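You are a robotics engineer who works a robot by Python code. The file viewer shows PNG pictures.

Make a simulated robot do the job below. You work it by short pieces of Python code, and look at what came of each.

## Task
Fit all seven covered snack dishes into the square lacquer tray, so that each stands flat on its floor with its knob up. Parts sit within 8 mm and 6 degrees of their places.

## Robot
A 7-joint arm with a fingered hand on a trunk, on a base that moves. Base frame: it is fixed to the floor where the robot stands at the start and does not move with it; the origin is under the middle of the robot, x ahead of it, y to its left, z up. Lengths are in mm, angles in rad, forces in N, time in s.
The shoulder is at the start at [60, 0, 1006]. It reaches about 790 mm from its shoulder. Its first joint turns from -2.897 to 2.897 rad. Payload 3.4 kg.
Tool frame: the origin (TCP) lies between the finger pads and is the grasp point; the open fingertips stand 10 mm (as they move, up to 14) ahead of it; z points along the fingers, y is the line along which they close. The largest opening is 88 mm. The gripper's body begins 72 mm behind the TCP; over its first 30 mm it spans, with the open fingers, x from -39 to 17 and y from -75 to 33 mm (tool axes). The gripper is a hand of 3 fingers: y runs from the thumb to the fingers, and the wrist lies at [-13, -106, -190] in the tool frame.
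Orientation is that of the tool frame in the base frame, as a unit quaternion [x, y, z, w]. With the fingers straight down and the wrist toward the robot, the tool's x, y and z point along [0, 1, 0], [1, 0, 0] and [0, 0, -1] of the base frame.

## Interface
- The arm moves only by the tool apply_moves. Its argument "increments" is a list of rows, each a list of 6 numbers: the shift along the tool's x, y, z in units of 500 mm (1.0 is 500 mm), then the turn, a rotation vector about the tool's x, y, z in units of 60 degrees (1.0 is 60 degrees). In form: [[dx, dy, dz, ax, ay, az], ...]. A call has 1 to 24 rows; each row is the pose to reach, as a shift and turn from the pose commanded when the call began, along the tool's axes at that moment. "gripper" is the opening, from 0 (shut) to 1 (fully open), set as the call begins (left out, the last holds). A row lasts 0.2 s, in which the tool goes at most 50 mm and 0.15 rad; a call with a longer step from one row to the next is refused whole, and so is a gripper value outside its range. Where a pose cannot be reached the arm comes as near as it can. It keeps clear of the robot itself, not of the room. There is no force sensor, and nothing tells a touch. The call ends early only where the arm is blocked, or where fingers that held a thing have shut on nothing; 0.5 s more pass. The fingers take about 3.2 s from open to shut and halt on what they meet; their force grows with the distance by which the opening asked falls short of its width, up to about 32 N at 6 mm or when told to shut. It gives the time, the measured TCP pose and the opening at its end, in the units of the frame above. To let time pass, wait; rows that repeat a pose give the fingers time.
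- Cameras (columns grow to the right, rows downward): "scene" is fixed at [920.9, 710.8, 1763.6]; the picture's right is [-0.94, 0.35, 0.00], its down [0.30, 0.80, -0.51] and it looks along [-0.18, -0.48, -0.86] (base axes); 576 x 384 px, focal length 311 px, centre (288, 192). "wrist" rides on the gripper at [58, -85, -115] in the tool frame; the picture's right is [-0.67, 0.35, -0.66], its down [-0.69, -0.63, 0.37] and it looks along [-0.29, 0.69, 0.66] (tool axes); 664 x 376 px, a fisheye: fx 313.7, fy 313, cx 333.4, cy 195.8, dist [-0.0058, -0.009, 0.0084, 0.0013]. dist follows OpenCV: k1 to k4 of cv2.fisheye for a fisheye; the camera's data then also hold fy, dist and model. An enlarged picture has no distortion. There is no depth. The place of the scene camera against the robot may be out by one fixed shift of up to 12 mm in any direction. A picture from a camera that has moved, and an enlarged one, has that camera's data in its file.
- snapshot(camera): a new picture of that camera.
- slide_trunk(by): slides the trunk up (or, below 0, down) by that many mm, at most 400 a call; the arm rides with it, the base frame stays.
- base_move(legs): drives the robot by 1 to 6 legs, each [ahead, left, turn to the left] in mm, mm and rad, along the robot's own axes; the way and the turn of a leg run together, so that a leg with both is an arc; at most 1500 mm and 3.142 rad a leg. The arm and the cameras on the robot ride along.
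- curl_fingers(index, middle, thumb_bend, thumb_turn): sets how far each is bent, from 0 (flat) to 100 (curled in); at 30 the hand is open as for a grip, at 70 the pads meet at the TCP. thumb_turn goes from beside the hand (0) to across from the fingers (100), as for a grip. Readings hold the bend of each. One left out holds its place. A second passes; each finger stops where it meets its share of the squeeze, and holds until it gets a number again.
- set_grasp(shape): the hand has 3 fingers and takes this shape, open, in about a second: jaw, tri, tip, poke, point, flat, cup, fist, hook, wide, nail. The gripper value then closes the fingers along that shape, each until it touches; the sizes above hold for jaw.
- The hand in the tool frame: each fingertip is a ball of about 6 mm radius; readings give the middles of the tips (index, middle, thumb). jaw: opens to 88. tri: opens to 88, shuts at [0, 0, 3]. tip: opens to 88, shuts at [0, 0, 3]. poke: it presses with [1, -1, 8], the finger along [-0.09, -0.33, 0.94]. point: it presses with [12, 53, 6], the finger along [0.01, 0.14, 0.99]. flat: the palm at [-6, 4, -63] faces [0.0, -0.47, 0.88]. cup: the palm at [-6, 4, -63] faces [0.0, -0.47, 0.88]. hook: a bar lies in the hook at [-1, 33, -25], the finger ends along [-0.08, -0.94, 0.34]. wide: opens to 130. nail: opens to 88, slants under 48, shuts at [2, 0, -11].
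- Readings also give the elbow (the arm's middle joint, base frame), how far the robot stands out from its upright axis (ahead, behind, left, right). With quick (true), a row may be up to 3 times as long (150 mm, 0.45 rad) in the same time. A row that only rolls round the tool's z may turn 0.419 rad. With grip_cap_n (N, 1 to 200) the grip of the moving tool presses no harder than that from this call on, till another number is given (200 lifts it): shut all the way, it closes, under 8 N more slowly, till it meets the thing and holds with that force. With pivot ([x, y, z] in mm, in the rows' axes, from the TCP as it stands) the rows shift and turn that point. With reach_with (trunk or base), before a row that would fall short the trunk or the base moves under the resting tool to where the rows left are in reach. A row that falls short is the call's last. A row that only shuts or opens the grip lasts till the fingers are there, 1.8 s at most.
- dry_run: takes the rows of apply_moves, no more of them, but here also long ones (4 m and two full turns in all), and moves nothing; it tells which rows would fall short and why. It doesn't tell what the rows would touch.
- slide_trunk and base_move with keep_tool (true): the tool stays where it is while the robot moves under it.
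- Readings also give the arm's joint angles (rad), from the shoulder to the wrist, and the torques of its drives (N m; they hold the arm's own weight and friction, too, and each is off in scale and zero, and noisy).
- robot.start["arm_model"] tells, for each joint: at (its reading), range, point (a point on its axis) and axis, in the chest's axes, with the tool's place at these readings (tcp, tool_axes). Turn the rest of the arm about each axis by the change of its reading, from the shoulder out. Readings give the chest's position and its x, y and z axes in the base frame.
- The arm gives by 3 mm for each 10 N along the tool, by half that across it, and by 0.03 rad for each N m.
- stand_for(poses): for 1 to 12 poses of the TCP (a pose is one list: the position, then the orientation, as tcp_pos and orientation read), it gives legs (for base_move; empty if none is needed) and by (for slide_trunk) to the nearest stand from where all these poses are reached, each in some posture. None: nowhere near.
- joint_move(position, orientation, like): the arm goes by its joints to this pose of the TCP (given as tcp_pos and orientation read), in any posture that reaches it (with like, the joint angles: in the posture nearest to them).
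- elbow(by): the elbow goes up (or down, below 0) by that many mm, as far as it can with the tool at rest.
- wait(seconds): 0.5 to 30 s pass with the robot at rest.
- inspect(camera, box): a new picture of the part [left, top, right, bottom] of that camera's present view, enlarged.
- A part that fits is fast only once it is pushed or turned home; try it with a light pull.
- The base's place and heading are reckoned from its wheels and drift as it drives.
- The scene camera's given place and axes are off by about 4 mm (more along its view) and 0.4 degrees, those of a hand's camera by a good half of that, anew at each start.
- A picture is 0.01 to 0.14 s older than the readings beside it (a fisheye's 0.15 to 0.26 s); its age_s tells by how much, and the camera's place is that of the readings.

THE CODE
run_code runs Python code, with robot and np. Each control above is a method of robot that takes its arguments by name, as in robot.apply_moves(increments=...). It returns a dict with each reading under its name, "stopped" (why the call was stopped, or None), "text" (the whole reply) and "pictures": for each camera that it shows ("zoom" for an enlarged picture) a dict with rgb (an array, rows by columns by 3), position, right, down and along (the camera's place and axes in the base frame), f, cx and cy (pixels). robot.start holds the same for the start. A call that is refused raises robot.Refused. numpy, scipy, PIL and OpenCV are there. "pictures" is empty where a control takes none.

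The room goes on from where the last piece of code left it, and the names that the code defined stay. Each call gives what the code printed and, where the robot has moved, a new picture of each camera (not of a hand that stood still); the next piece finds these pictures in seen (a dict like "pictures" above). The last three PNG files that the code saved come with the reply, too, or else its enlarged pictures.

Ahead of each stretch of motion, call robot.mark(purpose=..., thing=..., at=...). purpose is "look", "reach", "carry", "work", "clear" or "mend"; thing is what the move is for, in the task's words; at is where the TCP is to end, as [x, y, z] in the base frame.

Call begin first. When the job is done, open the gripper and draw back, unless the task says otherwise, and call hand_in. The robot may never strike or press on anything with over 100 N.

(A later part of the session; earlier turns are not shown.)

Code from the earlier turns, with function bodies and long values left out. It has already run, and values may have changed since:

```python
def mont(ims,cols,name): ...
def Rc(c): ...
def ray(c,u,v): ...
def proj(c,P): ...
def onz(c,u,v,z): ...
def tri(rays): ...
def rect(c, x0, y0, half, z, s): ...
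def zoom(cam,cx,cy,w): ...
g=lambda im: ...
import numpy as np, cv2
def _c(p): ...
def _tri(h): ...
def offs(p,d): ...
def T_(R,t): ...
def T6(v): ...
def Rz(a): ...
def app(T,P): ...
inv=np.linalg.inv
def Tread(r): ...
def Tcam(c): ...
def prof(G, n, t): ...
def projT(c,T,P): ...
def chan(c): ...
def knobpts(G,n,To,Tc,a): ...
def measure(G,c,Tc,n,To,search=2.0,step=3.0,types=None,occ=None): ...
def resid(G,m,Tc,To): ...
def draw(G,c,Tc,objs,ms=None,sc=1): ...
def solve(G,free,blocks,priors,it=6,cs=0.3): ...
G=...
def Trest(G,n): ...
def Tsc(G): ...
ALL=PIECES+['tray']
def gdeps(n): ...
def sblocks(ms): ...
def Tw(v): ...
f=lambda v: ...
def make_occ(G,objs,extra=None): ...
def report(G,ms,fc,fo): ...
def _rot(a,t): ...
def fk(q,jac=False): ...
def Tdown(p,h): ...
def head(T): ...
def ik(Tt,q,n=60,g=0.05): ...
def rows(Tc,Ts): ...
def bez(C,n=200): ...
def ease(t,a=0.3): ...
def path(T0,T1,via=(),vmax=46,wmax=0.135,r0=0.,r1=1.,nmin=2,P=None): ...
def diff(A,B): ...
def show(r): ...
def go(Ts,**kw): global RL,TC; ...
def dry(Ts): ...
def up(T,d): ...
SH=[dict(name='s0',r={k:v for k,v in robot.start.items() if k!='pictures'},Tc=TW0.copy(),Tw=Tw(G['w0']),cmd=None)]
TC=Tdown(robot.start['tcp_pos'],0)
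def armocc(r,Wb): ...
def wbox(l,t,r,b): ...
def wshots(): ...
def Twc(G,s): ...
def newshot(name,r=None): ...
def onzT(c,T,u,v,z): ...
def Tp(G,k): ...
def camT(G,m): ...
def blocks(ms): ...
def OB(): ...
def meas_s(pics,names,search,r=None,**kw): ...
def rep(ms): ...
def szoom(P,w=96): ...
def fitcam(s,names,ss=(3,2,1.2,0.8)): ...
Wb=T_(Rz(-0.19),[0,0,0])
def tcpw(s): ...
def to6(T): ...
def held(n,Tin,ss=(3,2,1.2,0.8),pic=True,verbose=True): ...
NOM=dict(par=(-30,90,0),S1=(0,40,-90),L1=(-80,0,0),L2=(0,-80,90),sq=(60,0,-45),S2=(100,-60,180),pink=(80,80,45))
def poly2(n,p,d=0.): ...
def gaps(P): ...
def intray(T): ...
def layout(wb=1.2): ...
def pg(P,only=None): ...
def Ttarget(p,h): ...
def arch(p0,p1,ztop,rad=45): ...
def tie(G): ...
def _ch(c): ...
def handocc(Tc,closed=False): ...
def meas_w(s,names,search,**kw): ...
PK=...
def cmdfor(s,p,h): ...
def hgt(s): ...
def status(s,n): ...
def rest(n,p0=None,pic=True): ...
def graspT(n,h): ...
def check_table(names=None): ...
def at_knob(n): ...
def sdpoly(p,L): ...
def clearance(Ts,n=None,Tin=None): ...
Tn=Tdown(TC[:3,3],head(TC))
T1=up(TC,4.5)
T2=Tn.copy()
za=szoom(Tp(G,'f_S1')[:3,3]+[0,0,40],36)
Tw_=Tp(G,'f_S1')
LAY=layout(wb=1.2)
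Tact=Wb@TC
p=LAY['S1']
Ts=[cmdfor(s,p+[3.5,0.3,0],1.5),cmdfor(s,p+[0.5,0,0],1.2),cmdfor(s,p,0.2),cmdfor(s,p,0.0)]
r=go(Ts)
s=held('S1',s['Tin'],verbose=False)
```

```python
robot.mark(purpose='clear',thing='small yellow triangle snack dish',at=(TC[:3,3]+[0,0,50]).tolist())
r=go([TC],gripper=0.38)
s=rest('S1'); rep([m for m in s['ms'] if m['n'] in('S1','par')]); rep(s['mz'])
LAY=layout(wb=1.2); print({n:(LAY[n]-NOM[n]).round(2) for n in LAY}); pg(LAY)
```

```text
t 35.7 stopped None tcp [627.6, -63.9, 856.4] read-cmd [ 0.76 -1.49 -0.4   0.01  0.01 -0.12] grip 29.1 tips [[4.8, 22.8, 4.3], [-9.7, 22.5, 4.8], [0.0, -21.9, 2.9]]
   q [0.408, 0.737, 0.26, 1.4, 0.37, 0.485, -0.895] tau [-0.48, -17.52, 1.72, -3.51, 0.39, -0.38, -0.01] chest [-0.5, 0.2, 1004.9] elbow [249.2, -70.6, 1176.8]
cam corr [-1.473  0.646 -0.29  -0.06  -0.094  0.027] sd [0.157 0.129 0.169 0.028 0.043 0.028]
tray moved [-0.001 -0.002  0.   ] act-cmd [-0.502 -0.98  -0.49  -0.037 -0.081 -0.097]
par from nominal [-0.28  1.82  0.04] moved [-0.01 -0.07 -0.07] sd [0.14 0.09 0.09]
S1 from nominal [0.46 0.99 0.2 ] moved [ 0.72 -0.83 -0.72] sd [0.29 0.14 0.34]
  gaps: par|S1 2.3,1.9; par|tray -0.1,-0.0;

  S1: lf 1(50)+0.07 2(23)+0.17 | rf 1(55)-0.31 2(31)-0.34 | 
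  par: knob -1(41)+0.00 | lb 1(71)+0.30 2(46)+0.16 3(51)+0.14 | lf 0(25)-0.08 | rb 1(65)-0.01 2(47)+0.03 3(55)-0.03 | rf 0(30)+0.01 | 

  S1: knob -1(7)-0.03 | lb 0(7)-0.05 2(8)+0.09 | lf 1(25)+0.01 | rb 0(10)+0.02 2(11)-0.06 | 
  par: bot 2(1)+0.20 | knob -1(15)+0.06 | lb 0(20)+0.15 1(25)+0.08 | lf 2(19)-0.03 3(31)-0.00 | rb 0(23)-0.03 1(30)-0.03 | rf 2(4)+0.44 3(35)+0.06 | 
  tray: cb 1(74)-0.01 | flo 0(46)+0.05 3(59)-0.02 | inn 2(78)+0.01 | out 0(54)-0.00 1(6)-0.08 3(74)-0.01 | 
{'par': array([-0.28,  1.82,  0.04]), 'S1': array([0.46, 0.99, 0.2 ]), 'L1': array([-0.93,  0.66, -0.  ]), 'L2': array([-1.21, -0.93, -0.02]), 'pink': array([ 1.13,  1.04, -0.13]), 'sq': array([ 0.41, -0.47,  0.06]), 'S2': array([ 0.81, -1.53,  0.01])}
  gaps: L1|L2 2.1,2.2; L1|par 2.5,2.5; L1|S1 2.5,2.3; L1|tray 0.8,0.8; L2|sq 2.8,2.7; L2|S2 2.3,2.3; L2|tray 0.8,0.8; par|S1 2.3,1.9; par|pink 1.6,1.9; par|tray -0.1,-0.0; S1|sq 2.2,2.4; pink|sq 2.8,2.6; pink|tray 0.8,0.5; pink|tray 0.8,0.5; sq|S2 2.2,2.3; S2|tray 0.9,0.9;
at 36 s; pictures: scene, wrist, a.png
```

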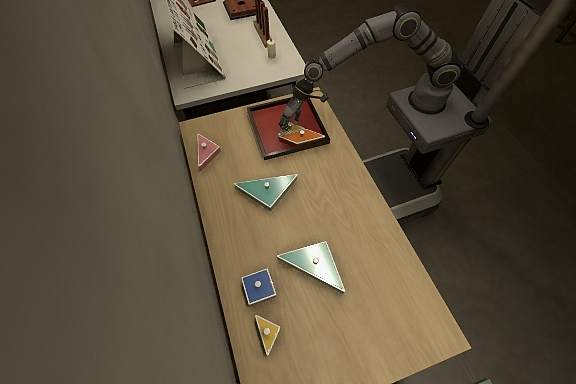

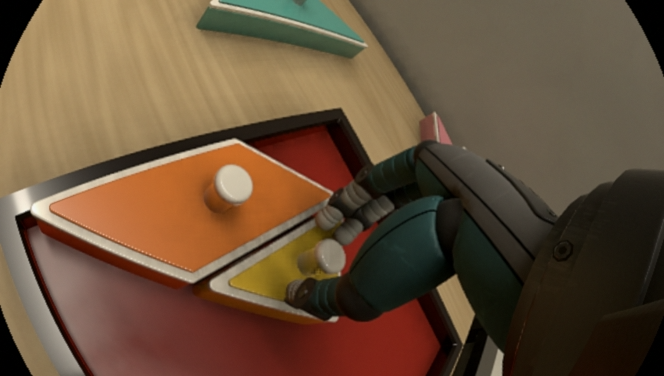

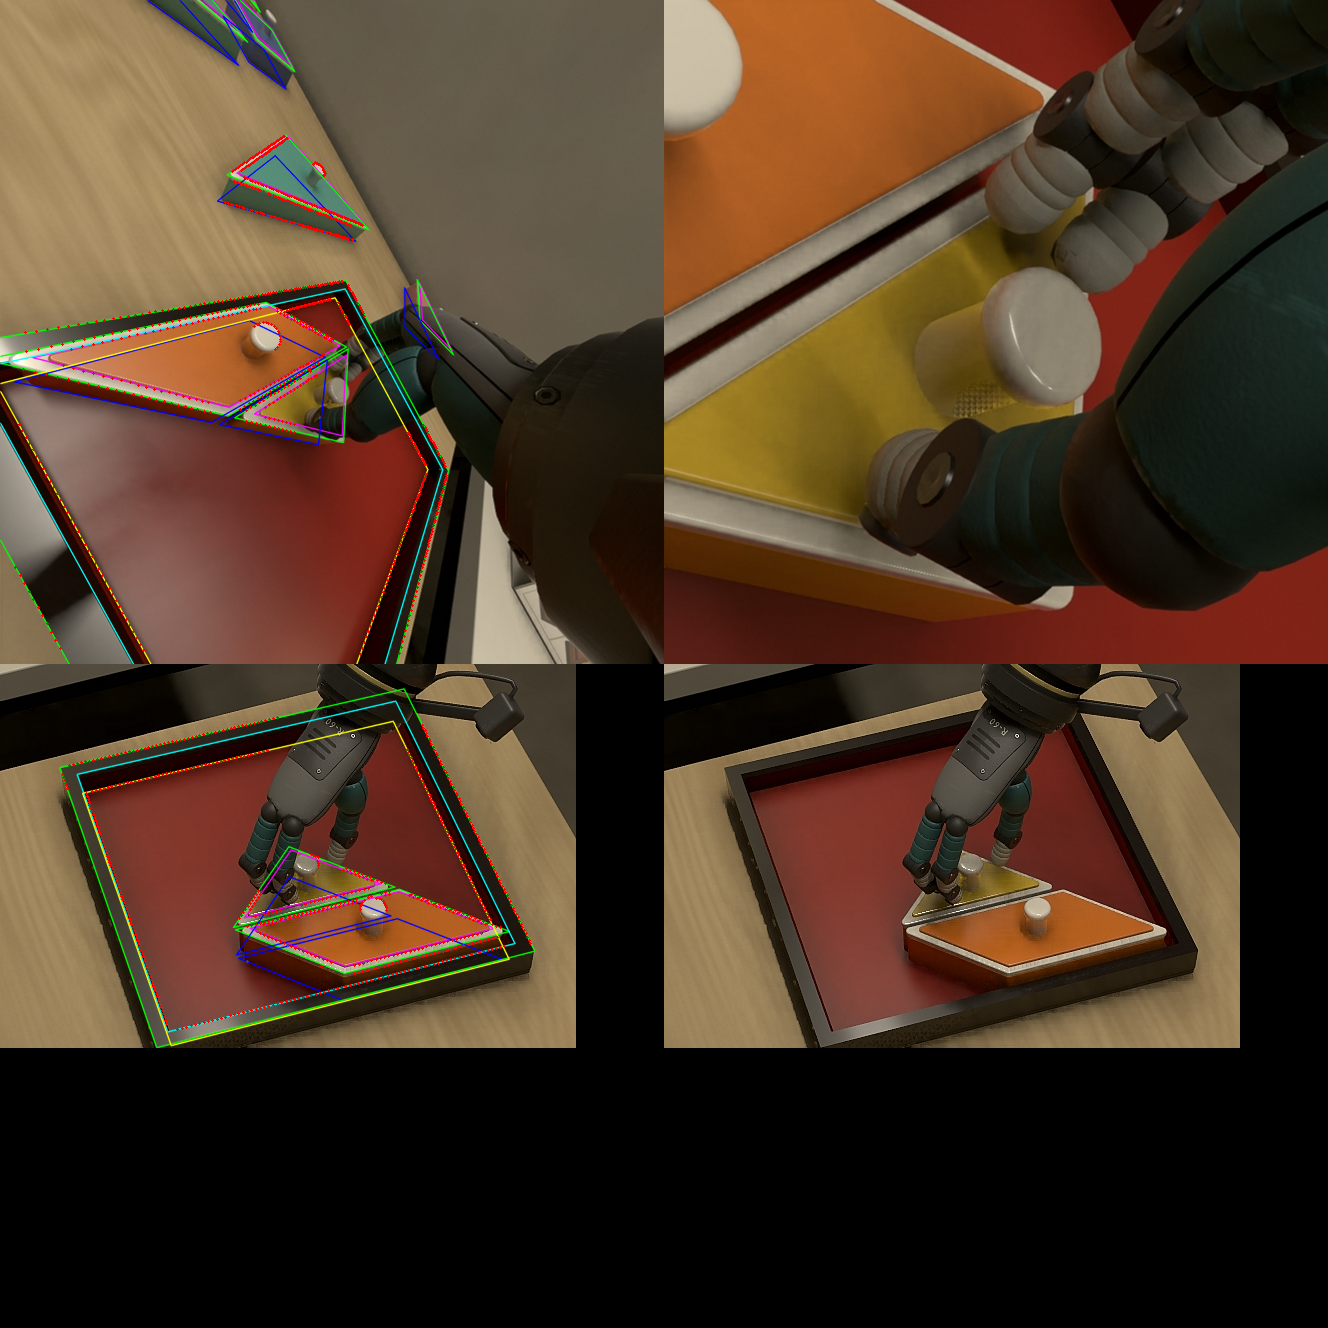

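```python
KN=np.array([-4.2,1.8,8.5])
Tg=graspT('L1',42); print(Tg[:3,3])
T1=Tdown([Tg[0,3]-175,Tg[1,3]-190,908],42)
Ts=path(TC,T1,via=[TC[:3,3]+[0,0,40],TC[:3,3]+[0,0,50]],vmax=25,r0=0.15)
clearance(Ts)
if dry(Ts):
    robot.mark(purpose='clear',thing='small yellow triangle snack dish',at=T1[:3,3].tolist())
    r=go(Ts); rb=r
    robot.mark(purpose='reach',thing='large green triangle snack dish',at=Tg[:3,3].tolist())
    r=robot.base_move(legs=[[175,190,0]]); RL=r; print(r['text'])
    def Tbase(r): b=r['robot x, y, heading']; return T_(Rz(np.degrees(b[2])),[b[0],b[1],0])
    TC=Tbase(r)@inv(Tbase(rb))@TC; show(r)
```

```text
[794.694 154.051 848.069]
clear S1:11 S1:14 S1:22 S1:36 S1:42
5 every row is in reach
t 37.3 stopped None tcp [618.9, -37.9, 906.6] read-cmd [-0.79 -1.95 -1.4  -0.09 -0.21 -0.16] grip 29.1 tips [[4.8, 22.8, 4.3], [-9.7, 22.5, 4.8], [0.0, -21.9, 2.9]]
   q [0.476, 0.764, 0.391, 1.206, 0.34, 0.848, -1.152] tau [-0.67, -17.8, 1.92, -3.49, 0.41, -0.14, 0.02] chest [-0.5, 0.2, 1004.9] elbow [247.1, -82.1, 1170.7]
t: 39.4
tcp_pos: [794.0, 158.9, 907.4]
orientation: [0.407, 0.913, 0.0, 0.003]
grip_width: 29.1
shape: jaw
bend: [55.0, 54.0, 56.0, 100.0]
fingertips: [[4.8, 22.8, 4.3], [-9.7, 22.5, 4.8], [0.0, -21.9, 2.9]]
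joint angles: [0.475, 0.764, 0.391, 1.204, 0.34, 0.85, -1.15]
joint torques: [-0.3, -17.94, 2.31, -3.4, 0.52, -0.26, 0.0]
elbow: [422.3, 113.8, 1170.3]
trunk travel left (down, up): [-479.0, 111.0]
robot x, y, heading: [176.5, 194.1, -0.001]
stands out: [669.0, 277.0, 273.0, 273.0]
chest position: [174.5, 196.0, 1006.0]
chest axes: [[1.0, 0.001, -0.0001], [-0.001, 1.0, -0.0004], [0.0001, 0.0004, 1.0]]
t 39.4 stopped None tcp [794.0, 158.9, 907.4] read-cmd [-4.52  1.19 -0.6  -0.14 -0.31  0.06] grip 29.1 tips [[4.8, 22.8, 4.3], [-9.7, 22.5, 4.8], [0.0, -21.9, 2.9]]
   q [0.475, 0.764, 0.391, 1.204, 0.34, 0.85, -1.15] tau [-0.3, -17.94, 2.31, -3.4, 0.52, -0.26, 0.0] chest [174.5, 196.0, 1006.0] elbow [422.3, 113.8, 1170.3]
at 39 s; pictures: scene, wrist
```

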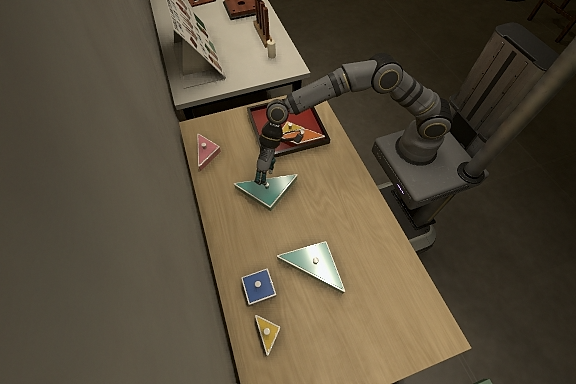

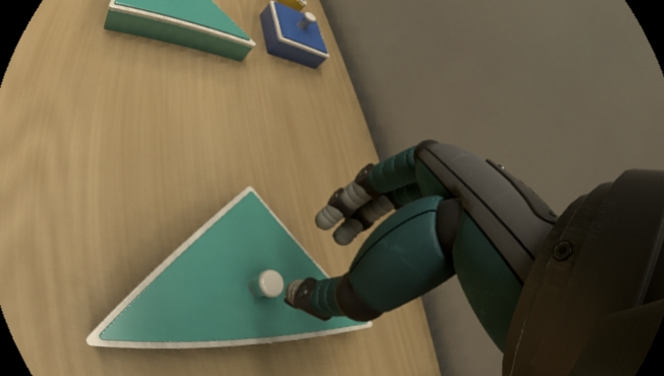

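```python
TC=Tdown([794.7,160.0,908],41.95)
def register():
    global Wb
    s=newshot('s%d'%len(SH)); SH.append(s); check_table(); fitcam(s,ALL,ss=(5,4,3,2,1.2,0.8)); rep(s['ms'])
    d=diff(inv(Wb)@tcpw(s),TC); print('act-cmd',d,'act-read',diff(inv(Wb)@tcpw(s),Tread(RL)))
    mont([draw(G,s['pics'][i],Twc(G,s),OB(),s['ms']) for i in (0,5)],2,'a.png')
    return s,d
def rebase(s,d,useyaw=True):
    global Wb
    p=(Wb@TC)[:3,3]+[d[0],d[1],0]; R=(Rz(d[5]) if useyaw else np.eye(3))@Wb[:3,:3]; Wb=T_(R,p-R@TC[:3,3])
s,d=register()
```

```text
L1 moved [ 0.11 -0.03 -0.  ] good edges 233 of 234
L2 moved [0.02 0.   0.  ] good edges 264 of 274
pink moved [ 0.02 -0.01  0.01] good edges 244 of 270
sq moved [ 0.   -0.01  0.  ] good edges 167 of 173
S2 moved [-0.01  0.04  0.  ] good edges 162 of 162
cam corr [ 0.435 -0.724  0.329  0.125  0.037 -0.084] sd [0.338 0.219 0.291 0.056 0.083 0.028]

  L1: knob -1(21)-0.24 | lb 1(108)+0.18 2(51)+0.10 | lf 0(88)-0.04 | rb 0(92)+0.03 1(132)-0.10 2(54)-0.02 | 
  L2: bot 0(89)+0.18 | knob -1(17)-0.05 | lb 2(47)+0.23 | lf 0(84)+0.00 | rb 2(51)-0.08 | rf 0(91)-0.03 | 
  S2: bot 0(11)+0.17 | lf 0(16)+0.06 | rf 0(20)-0.70 | 
  pink: bot 2(1)-0.13 | rf 2(1)-0.03 | 
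  sq: bot 0(11)+0.80 3(23)+0.55 | knob -1(17)+0.02 | lf 0(21)+0.07 3(21)+0.04 | rf 0(23)+0.02 3(23)-0.10 | 
  tray: out 1(3)-0.07 | 
act-cmd [-0.319 -1.725 -0.311 -0.016 -0.276 -0.087] act-read [ 0.381 -0.625  0.289  0.124  0.038 -0.084]
at 39 s; pictures: a.png
```

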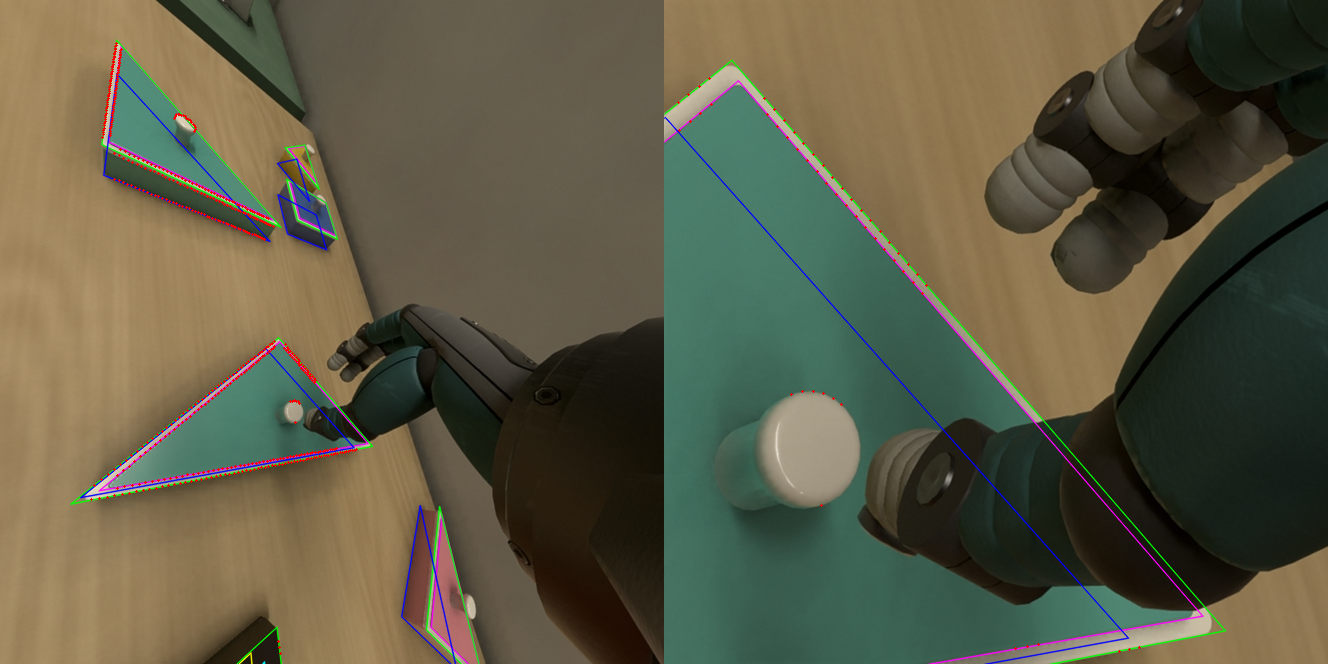

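```python
rebase(s,d)
KN=np.array([-4.0,1.8,8.5])
T1=graspT('L1',42)
Ts=path(TC,T1,via=[T1[:3,3]+[0,0,45],T1[:3,3]+[0,0,30]],vmax=18)
if dry(Ts):
    r=go(Ts); s=at_knob('L1')
```

```text
5 every row is in reach
t 40.8 stopped None tcp [792.5, 153.1, 845.9] read-cmd [-2.65 -2.54 -2.17  0.01 -0.26 -0.05] grip 29.1 tips [[4.8, 22.8, 4.3], [-9.7, 22.5, 4.8], [0.0, -21.9, 2.9]]
   q [0.499, 0.864, 0.405, 1.251, 0.353, 0.733, -1.239] tau [-0.1, -17.58, 2.78, -3.12, 0.5, -0.31, -0.06] chest [174.3, 195.7, 1006.0] elbow [431.5, 105.4, 1149.2]
L1 moved [ 0.09 -0.02 -0.  ] good edges 219 of 220
L2 moved [ 0.02 -0.    0.  ] good edges 265 of 274
pink moved [ 0.02 -0.01  0.01] good edges 244 of 271
sq moved [ 0.   -0.01  0.  ] good edges 167 of 173
S2 moved [-0.01  0.04  0.  ] good edges 162 of 162
cam corr [ 2.129  2.215  3.643  0.004 -0.018  0.066] sd [0.227 0.122 0.285 0.035 0.074 0.032]

  L1: lb 0(93)+0.10 1(74)+0.21 2(23)+0.10 | rb 0(94)-0.04 1(126)-0.07 2(28)+0.03 | 
act-cmd [-0.511 -0.182  1.508  0.016 -0.274  0.013] knob in tool [-4.177  2.263 10.029] off [-0.177  0.463  1.529]
at 41 s; pictures: scene, wrist, a.png
```

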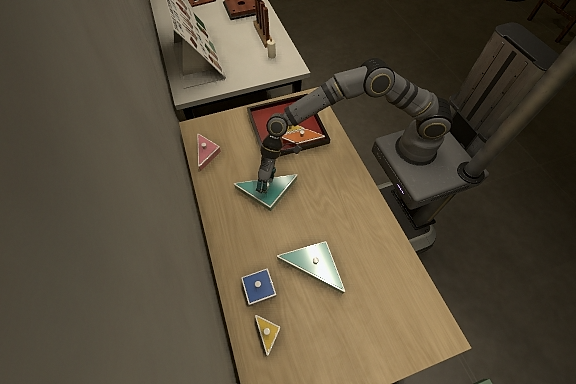

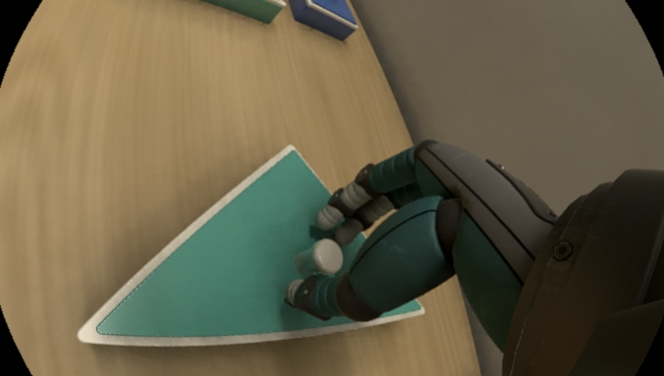

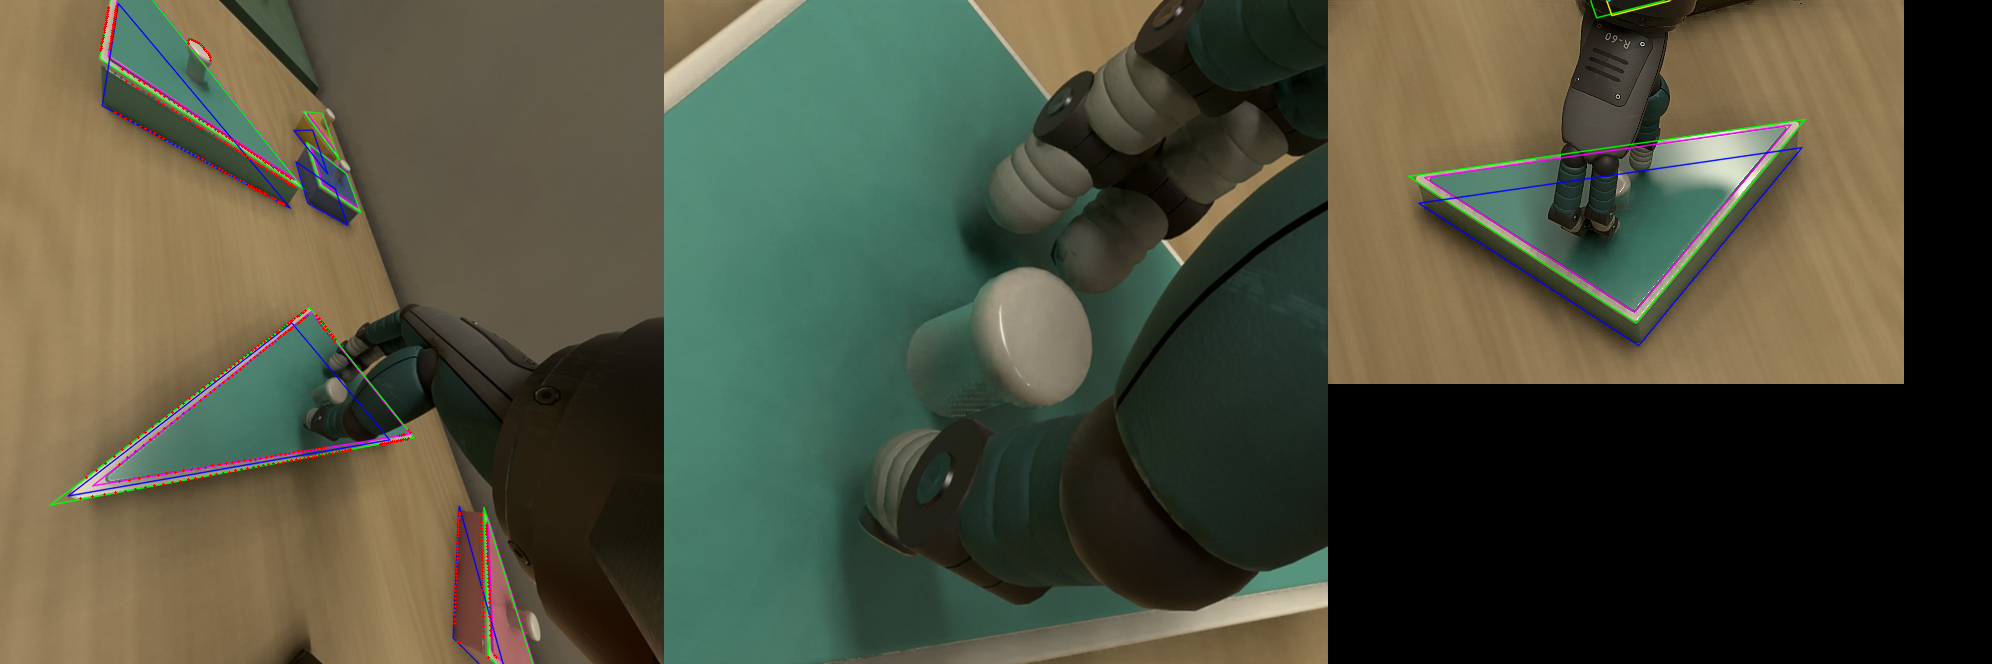

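```python
r=go([TC],gripper=0.0,grip_cap_n=12); print(r['bend'])
s=held('L1',T_(np.eye(3),[0,0,-2])@s['Tin'],verbose=False)
Tin=s['Tin']
T1=inv(Wb)@Ttarget(LAY['L1']+[0,0,0],44)@inv(Tin); T1=Tdown(T1[:3,3],head(T1))
Ts=path(TC,T1,P=arch(TC[:3,3],T1[:3,3],TC[2,3]+86,rad=45),vmax=34,r0=0.12,r1=0.9)
print(T1[:3,3],head(T1)); cl=clearance(Ts,'L1',Tin); dry(Ts)
```

```text
t 43.0 stopped None tcp [791.2, 152.2, 846.2] read-cmd [-3.95 -3.44 -1.87  0.01 -0.26 -0.05] grip 7.2 tips [[5.2, 6.4, 3.1], [-9.1, 9.9, 3.7], [0.1, -10.2, 1.6]]
   q [0.501, 0.864, 0.407, 1.253, 0.353, 0.731, -1.241] tau [-0.45, -20.59, 2.7, -4.02, 0.57, -0.18, 0.06] chest [174.5, 195.8, 1006.0] elbow [431.5, 105.4, 1149.2]
[69.0, 66.0, 66.0, 100.0]
cam corr [ 2.779  2.644 -0.221  0.025 -0.048  0.005] sd [1.241 0.983 0.354 0.06  0.114 0.197]
dish [794.627 160.217 806.059  -0.048   0.016  78.832] sd [0.22 0.16 0.26 0.21 0.18 0.07]
act-cmd [-0.858 -0.549 -2.057  0.033 -0.312 -0.013] knob in tool [-5.22   2.71   6.553] change in hand [-1.052  0.387 -1.476  0.082 -0.012 -0.028]
[548.837 -96.054 898.344] -39.977389117525775
clear tray:99 tray:99 tray:99 tray:99 tray:101 tray:96 tray:73 tray:62 tray:62 S1:50 par:34 S1:24 S1:24 S1:24 S1:24 S1:23 S1:21 S1:20 S1:15 S1:12
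20 every row is in reach
at 43 s; pictures: scene, wrist, a.png
```

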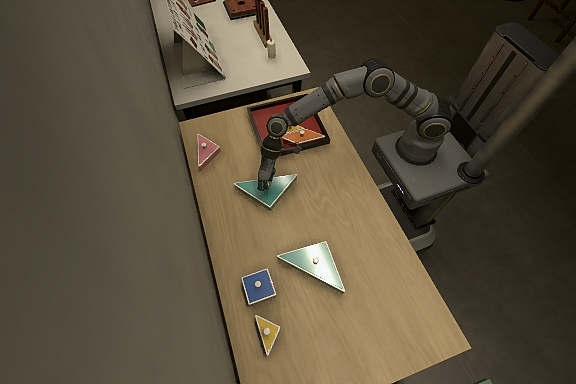

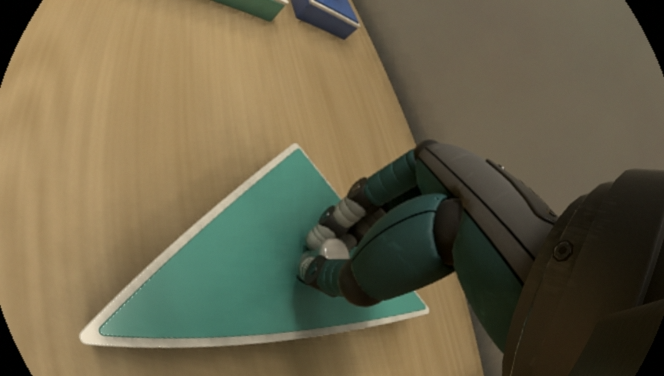

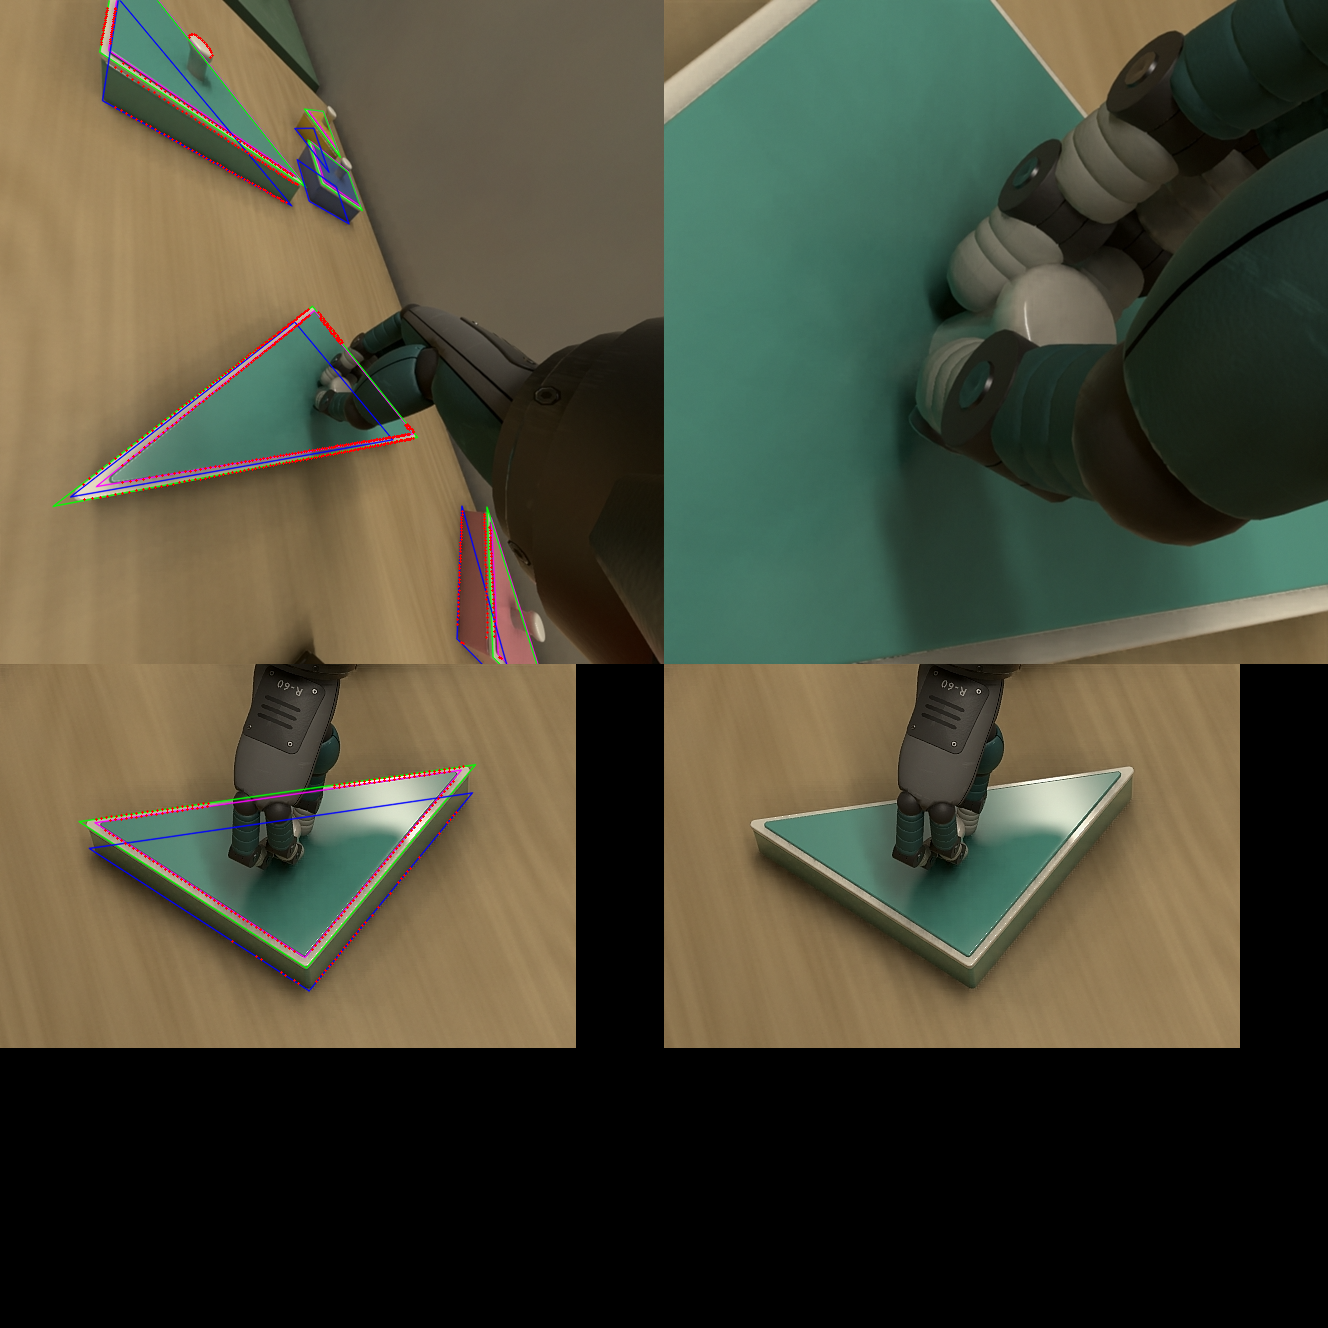

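```python
robot.mark(purpose='carry',thing='large green triangle snack dish',at=(T1[:3,3]-[0,0,44]).tolist())
r=go(path(TC,up(TC,36),vmax=14)); print(r['bend'])
s=held('L1',Tin,verbose=False)
```

```text
t 44.5 stopped None tcp [793.5, 153.9, 883.6] read-cmd [-1.65 -1.74 -0.47  0.01 -0.26 -0.05] grip 7.2 tips [[6.6, 4.3, 1.8], [-9.9, 11.5, 2.9], [-1.9, -8.8, 2.3]]
   q [0.492, 0.799, 0.398, 1.227, 0.344, 0.806, -1.187] tau [-0.05, -20.96, 3.28, -4.0, 0.98, -0.34, -0.06] chest [174.6, 195.8, 1006.0] elbow [423.8, 109.1, 1168.0]
[71.0, 65.0, 66.0, 100.0]
cam corr [ 1.084  1.927  0.817 -0.024  0.001 -0.002] sd [0.739 0.608 0.732 0.129 0.094 0.093]
dish [791.815 161.925 844.317   1.548   4.846  80.589] sd [0.22 0.26 0.42 0.21 0.17 0.07]
act-cmd [-0.889 -0.006 -0.067  0.083 -0.263 -0.104] knob in tool [-5.726  3.279  6.446] change in hand [ 2.665 -1.296 -0.286  2.474  4.38  -1.832]
at 44 s; pictures: scene, wrist, a.png
```

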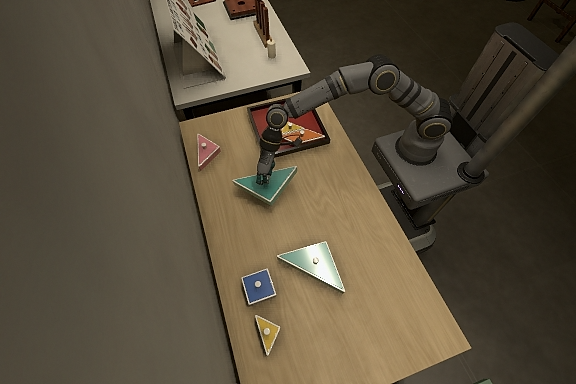

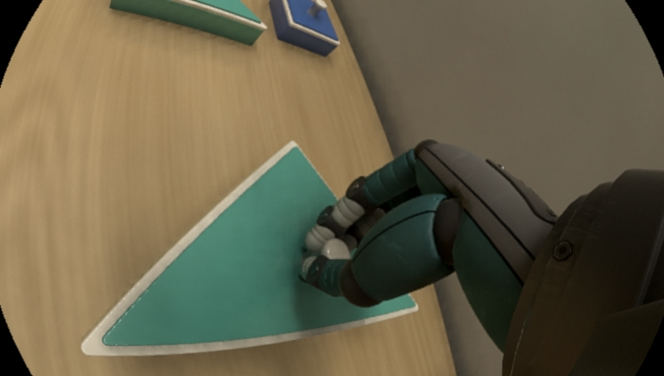

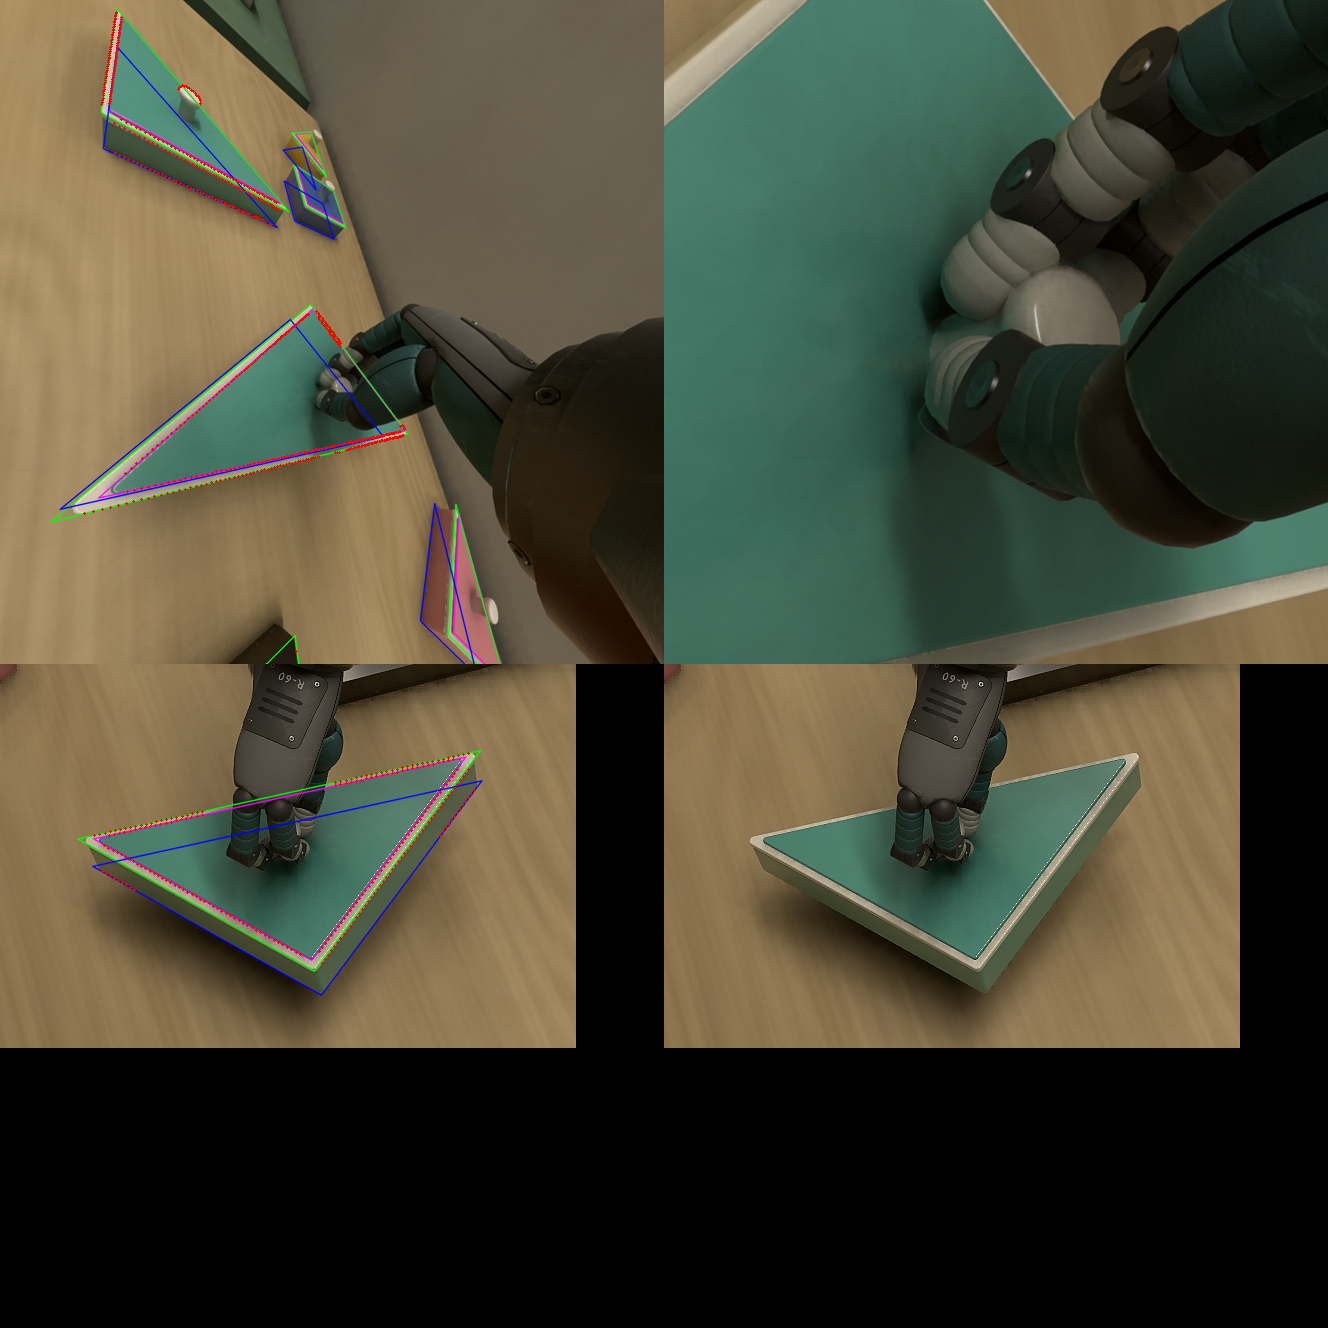

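```python
Tin=s['Tin']
T1=inv(Wb)@Ttarget(LAY['L1'],42)@inv(Tin)
Ts=path(TC,T1,P=arch(TC[:3,3],T1[:3,3],TC[2,3]+50,rad=55),vmax=34,r0=0.03,r1=0.9)+[T1]
print(T1[:3,3],head(T1)); cl=clearance(Ts,'L1',Tin)
if dry(Ts) and min(cl)[0]>7:
    r=go(Ts); print(r['bend'])
    s=held('L1',Tin,ss=(5,4,3,2,1.2,0.8)); status(s,'L1')
```

```text
[549.042 -94.817 895.628] -41.707621293708605
clear tray:100 tray:101 tray:103 tray:104 tray:84 tray:63 tray:57 tray:56 par:45 S1:24 S1:24 S1:24 S1:25 S1:23 S1:20 S1:20 S1:13 S1:10 S1:10
19 every row is in reach
t 49.1 stopped None tcp [547.2, -95.0, 894.5] read-cmd [-1.84 -0.18 -1.13 -0.06 -0.23  0.03] grip 6.3 tips [[5.1, 5.1, 3.1], [-10.0, 9.7, 3.2], [-0.6, -9.3, 2.0]]
   q [0.613, 0.096, -0.141, 2.208, -0.239, 0.143, 0.178] tau [-0.41, -10.86, -0.06, -4.42, 0.06, -1.1, -0.01] chest [174.0, 195.5, 1006.0] elbow [278.9, 156.5, 1261.7]
[70.0, 66.0, 67.0, 100.0]
cam corr [2.479 3.534 0.695 0.005 0.124 0.106] sd [0.226 0.158 0.239 0.042 0.063 0.041]

  L1: lb 1(242)+0.08 2(51)+0.14 | lf 0(142)-0.16 | rb 1(229)-0.17 2(64)-0.07 | 
  S1: knob -1(32)-0.08 | lb 0(22)+0.33 2(38)+0.06 | lf 1(56)+0.25 | rb 0(28)-0.17 2(23)-0.09 | rf 1(67)+0.70 | 
  par: knob -1(33)-0.17 | lb 0(3)+0.16 1(61)+0.17 2(34)+0.26 | lf 3(31)-0.09 | rb 1(70)-0.03 2(39)-0.00 3(34)-0.10 | rf 3(28)-0.52 | 
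  pink: bot 0(28)-0.44 | 
  tray: flo 0(95)+0.01 1(151)-0.03 2(31)-0.03 3(16)-0.30 | out 0(45)+0.29 1(169)+0.06 2(72)+0.08 3(141)+0.05 | 

  L1: bot 0(3)+0.92 | knob -1(4)-0.38 | lb 1(35)+0.12 2(20)+0.11 | lf 0(47)+0.31 | rb 1(26)+0.41 2(22)-0.08 | rf 0(51)+0.34 | 
dish [541.841 -89.821 854.594  -0.076  -0.838  -6.703] sd [0.14 0.23 0.27 0.2  0.24 0.07]
act-cmd [ 0.668  3.366 -0.446 -0.05  -0.081  0.148] knob in tool [-5.849  2.563  7.785] change in hand [ 0.234 -0.29   1.328 -0.271  0.32   3.772]
off target [ 0.5   3.59 -3.57] height 40.2 tilt [-0.076 -0.838]
  gaps: L1|L2 11.2,1.1; L1|par -2.3,-7.1; L1|S1 3.0,-2.0; L1|tray 8.2,-6.3;
at 49 s; pictures: scene, wrist, a.png
```

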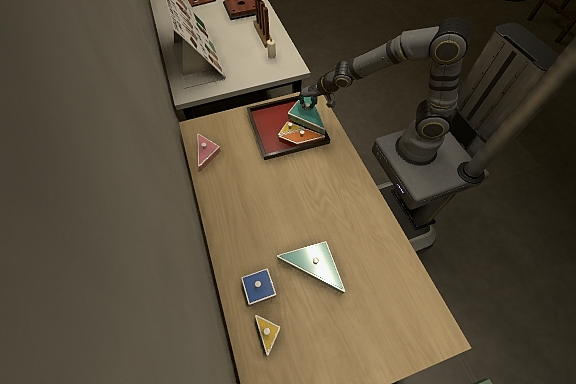

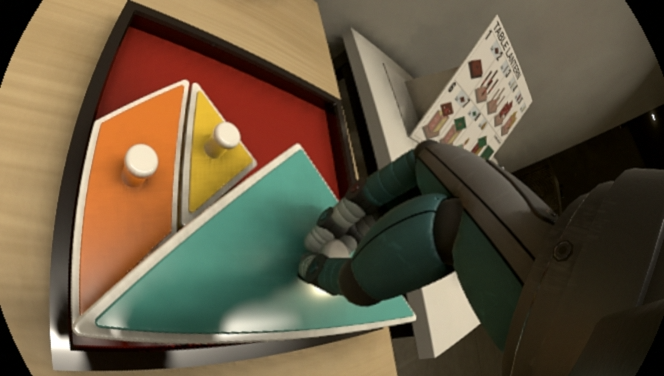

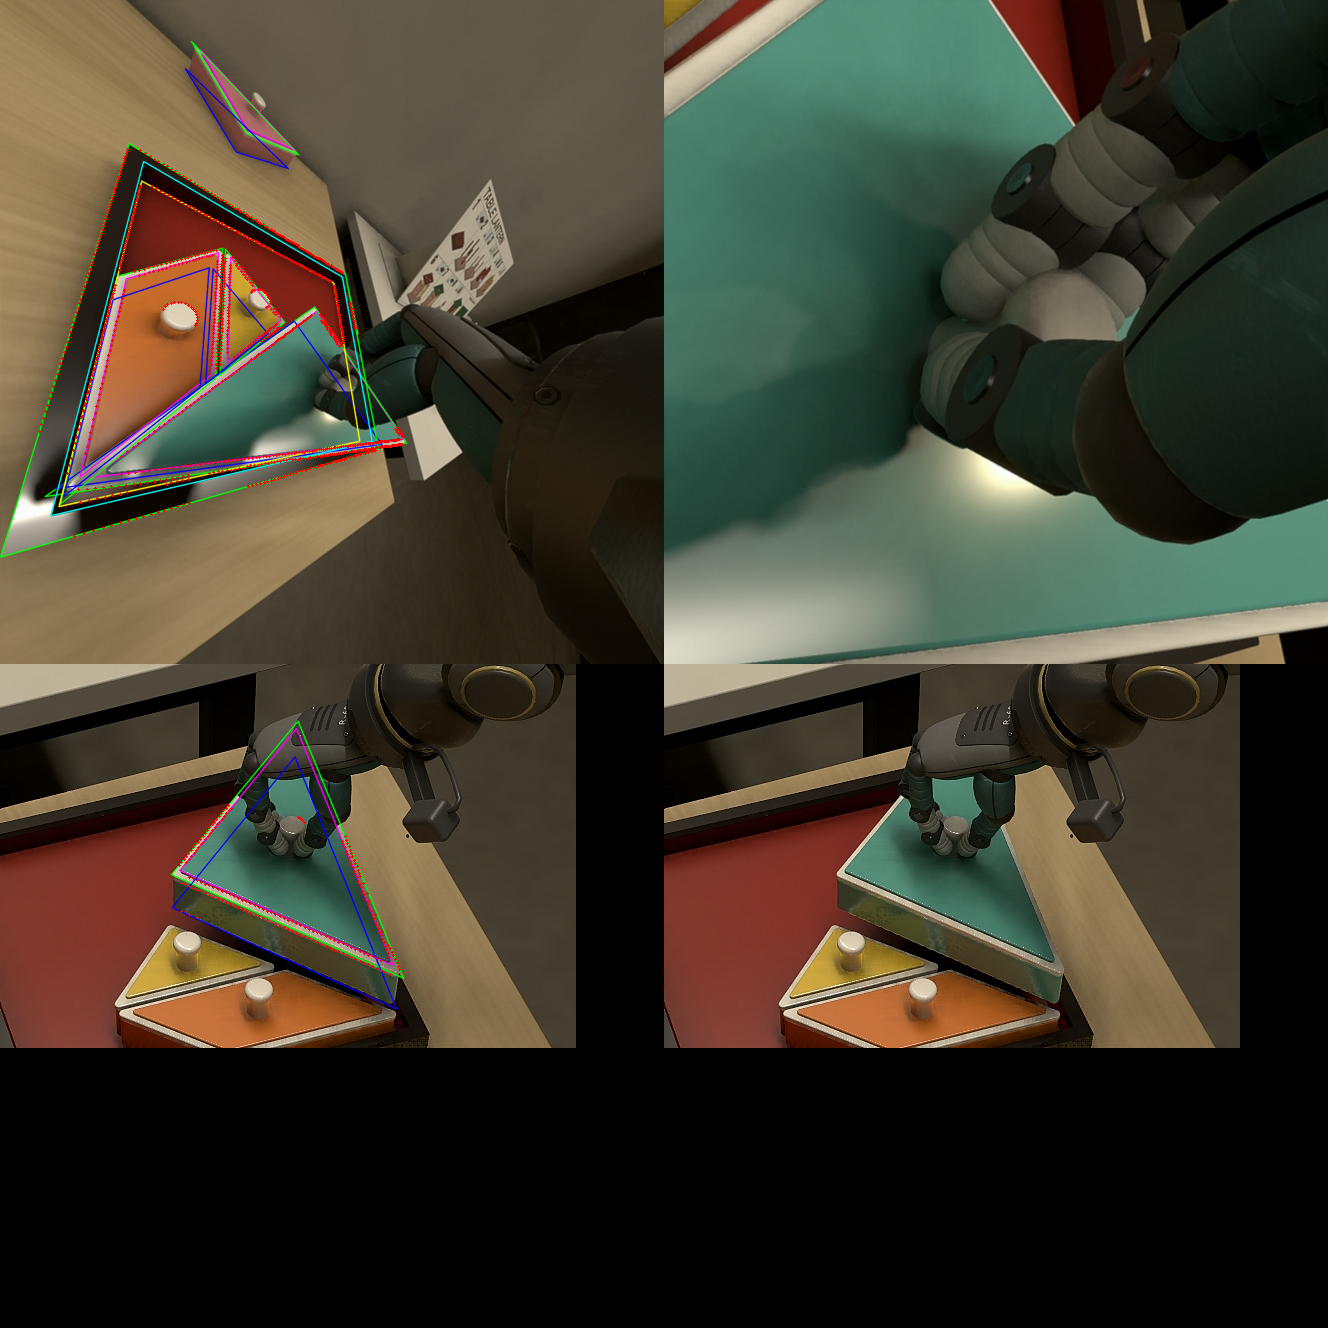

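```python
pe=np.array(NOM['L1'])+[1.7,-3.2,0.0]
pg({'par':LAY['par'],'S1':LAY['S1'],'L1':pe},'L1')
T1=cmdfor(s,pe,34.5)
r=go(path(TC,T1,nmin=3)+[T1]); print(r['bend'])
s=held('L1',s['Tin']); status(s,'L1'); print('from entry',intray(s['To'])-pe)
```

```text
gaps: L1|par 3.4,3.3; L1|S1 3.4,3.1; L1|tray 3.4,3.4;
t 50.3 stopped None tcp [548.2, -103.6, 890.2] read-cmd [-3.11 -1.26  0.29  0.26 -0.25 -0.04] grip 6.0 tips [[5.1, 5.1, 3.1], [-9.0, 10.5, 3.2], [-0.9, -9.6, 2.1]]
   q [0.827, 0.131, 0.045, 2.173, 0.023, 0.148, -0.166] tau [-0.12, -12.16, 0.3, -3.92, 0.21, -1.09, -0.02] chest [173.4, 195.8, 1005.6] elbow [283.3, 147.1, 1257.8]
[70.0, 66.0, 67.0, 100.0]
cam corr [ 1.858  2.675 -0.353 -0.075 -0.248  0.157] sd [0.734 0.691 0.451 0.083 0.13  0.121]

  L1: lb 1(240)+0.09 2(53)+0.17 | lf 0(141)-0.10 | rb 1(230)-0.11 2(54)-0.14 | 
  S1: knob -1(33)-0.03 | lb 0(20)+0.37 | lf 1(55)+0.25 2(34)-0.12 | rb 0(30)-0.14 | rf 1(67)+0.46 2(47)-0.58 | 
  par: knob -1(30)-0.07 | lb 1(61)+0.19 2(34)+0.24 3(31)+0.08 | lf 0(23)-0.33 | rb 1(69)-0.05 2(39)+0.01 3(35)-0.16 | rf 0(22)-0.40 | 
  pink: bot 0(32)-0.28 | rf 0(7)-0.06 | 
  tray: flo 0(97)+0.03 1(153)-0.06 2(2)-0.92 | out 0(55)+0.18 1(171)-0.00 2(73)+0.03 3(128)+0.01 | 

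  L1: knob -1(6)-0.46 | lb 1(34)+0.06 2(21)+0.28 | lf 0(47)+0.08 | rb 1(28)+0.38 2(23)-0.03 | rf 0(51)+0.11 | 
dish [542.971 -97.732 851.111   0.578   0.351  -1.991] sd [0.13 0.23 0.24 0.18 0.24 0.07]
act-cmd [ 0.293  2.906  1.059  0.026 -0.192 -0.106] knob in tool [-6.237  2.653  7.099] change in hand [-0.308 -0.406 -0.715  0.553  0.176 -1.442]
off target [ 2.06 -4.24  1.14] height 36.72 tilt [0.578 0.351]
  gaps: L1|L2 -4.5,-1.2; L1|par 4.8,6.2; L1|S1 3.1,4.4; L1|tray 0.5,5.1;
from entry [-0.571 -0.382  1.141]
at 50 s; pictures: scene, wrist, a.png
```

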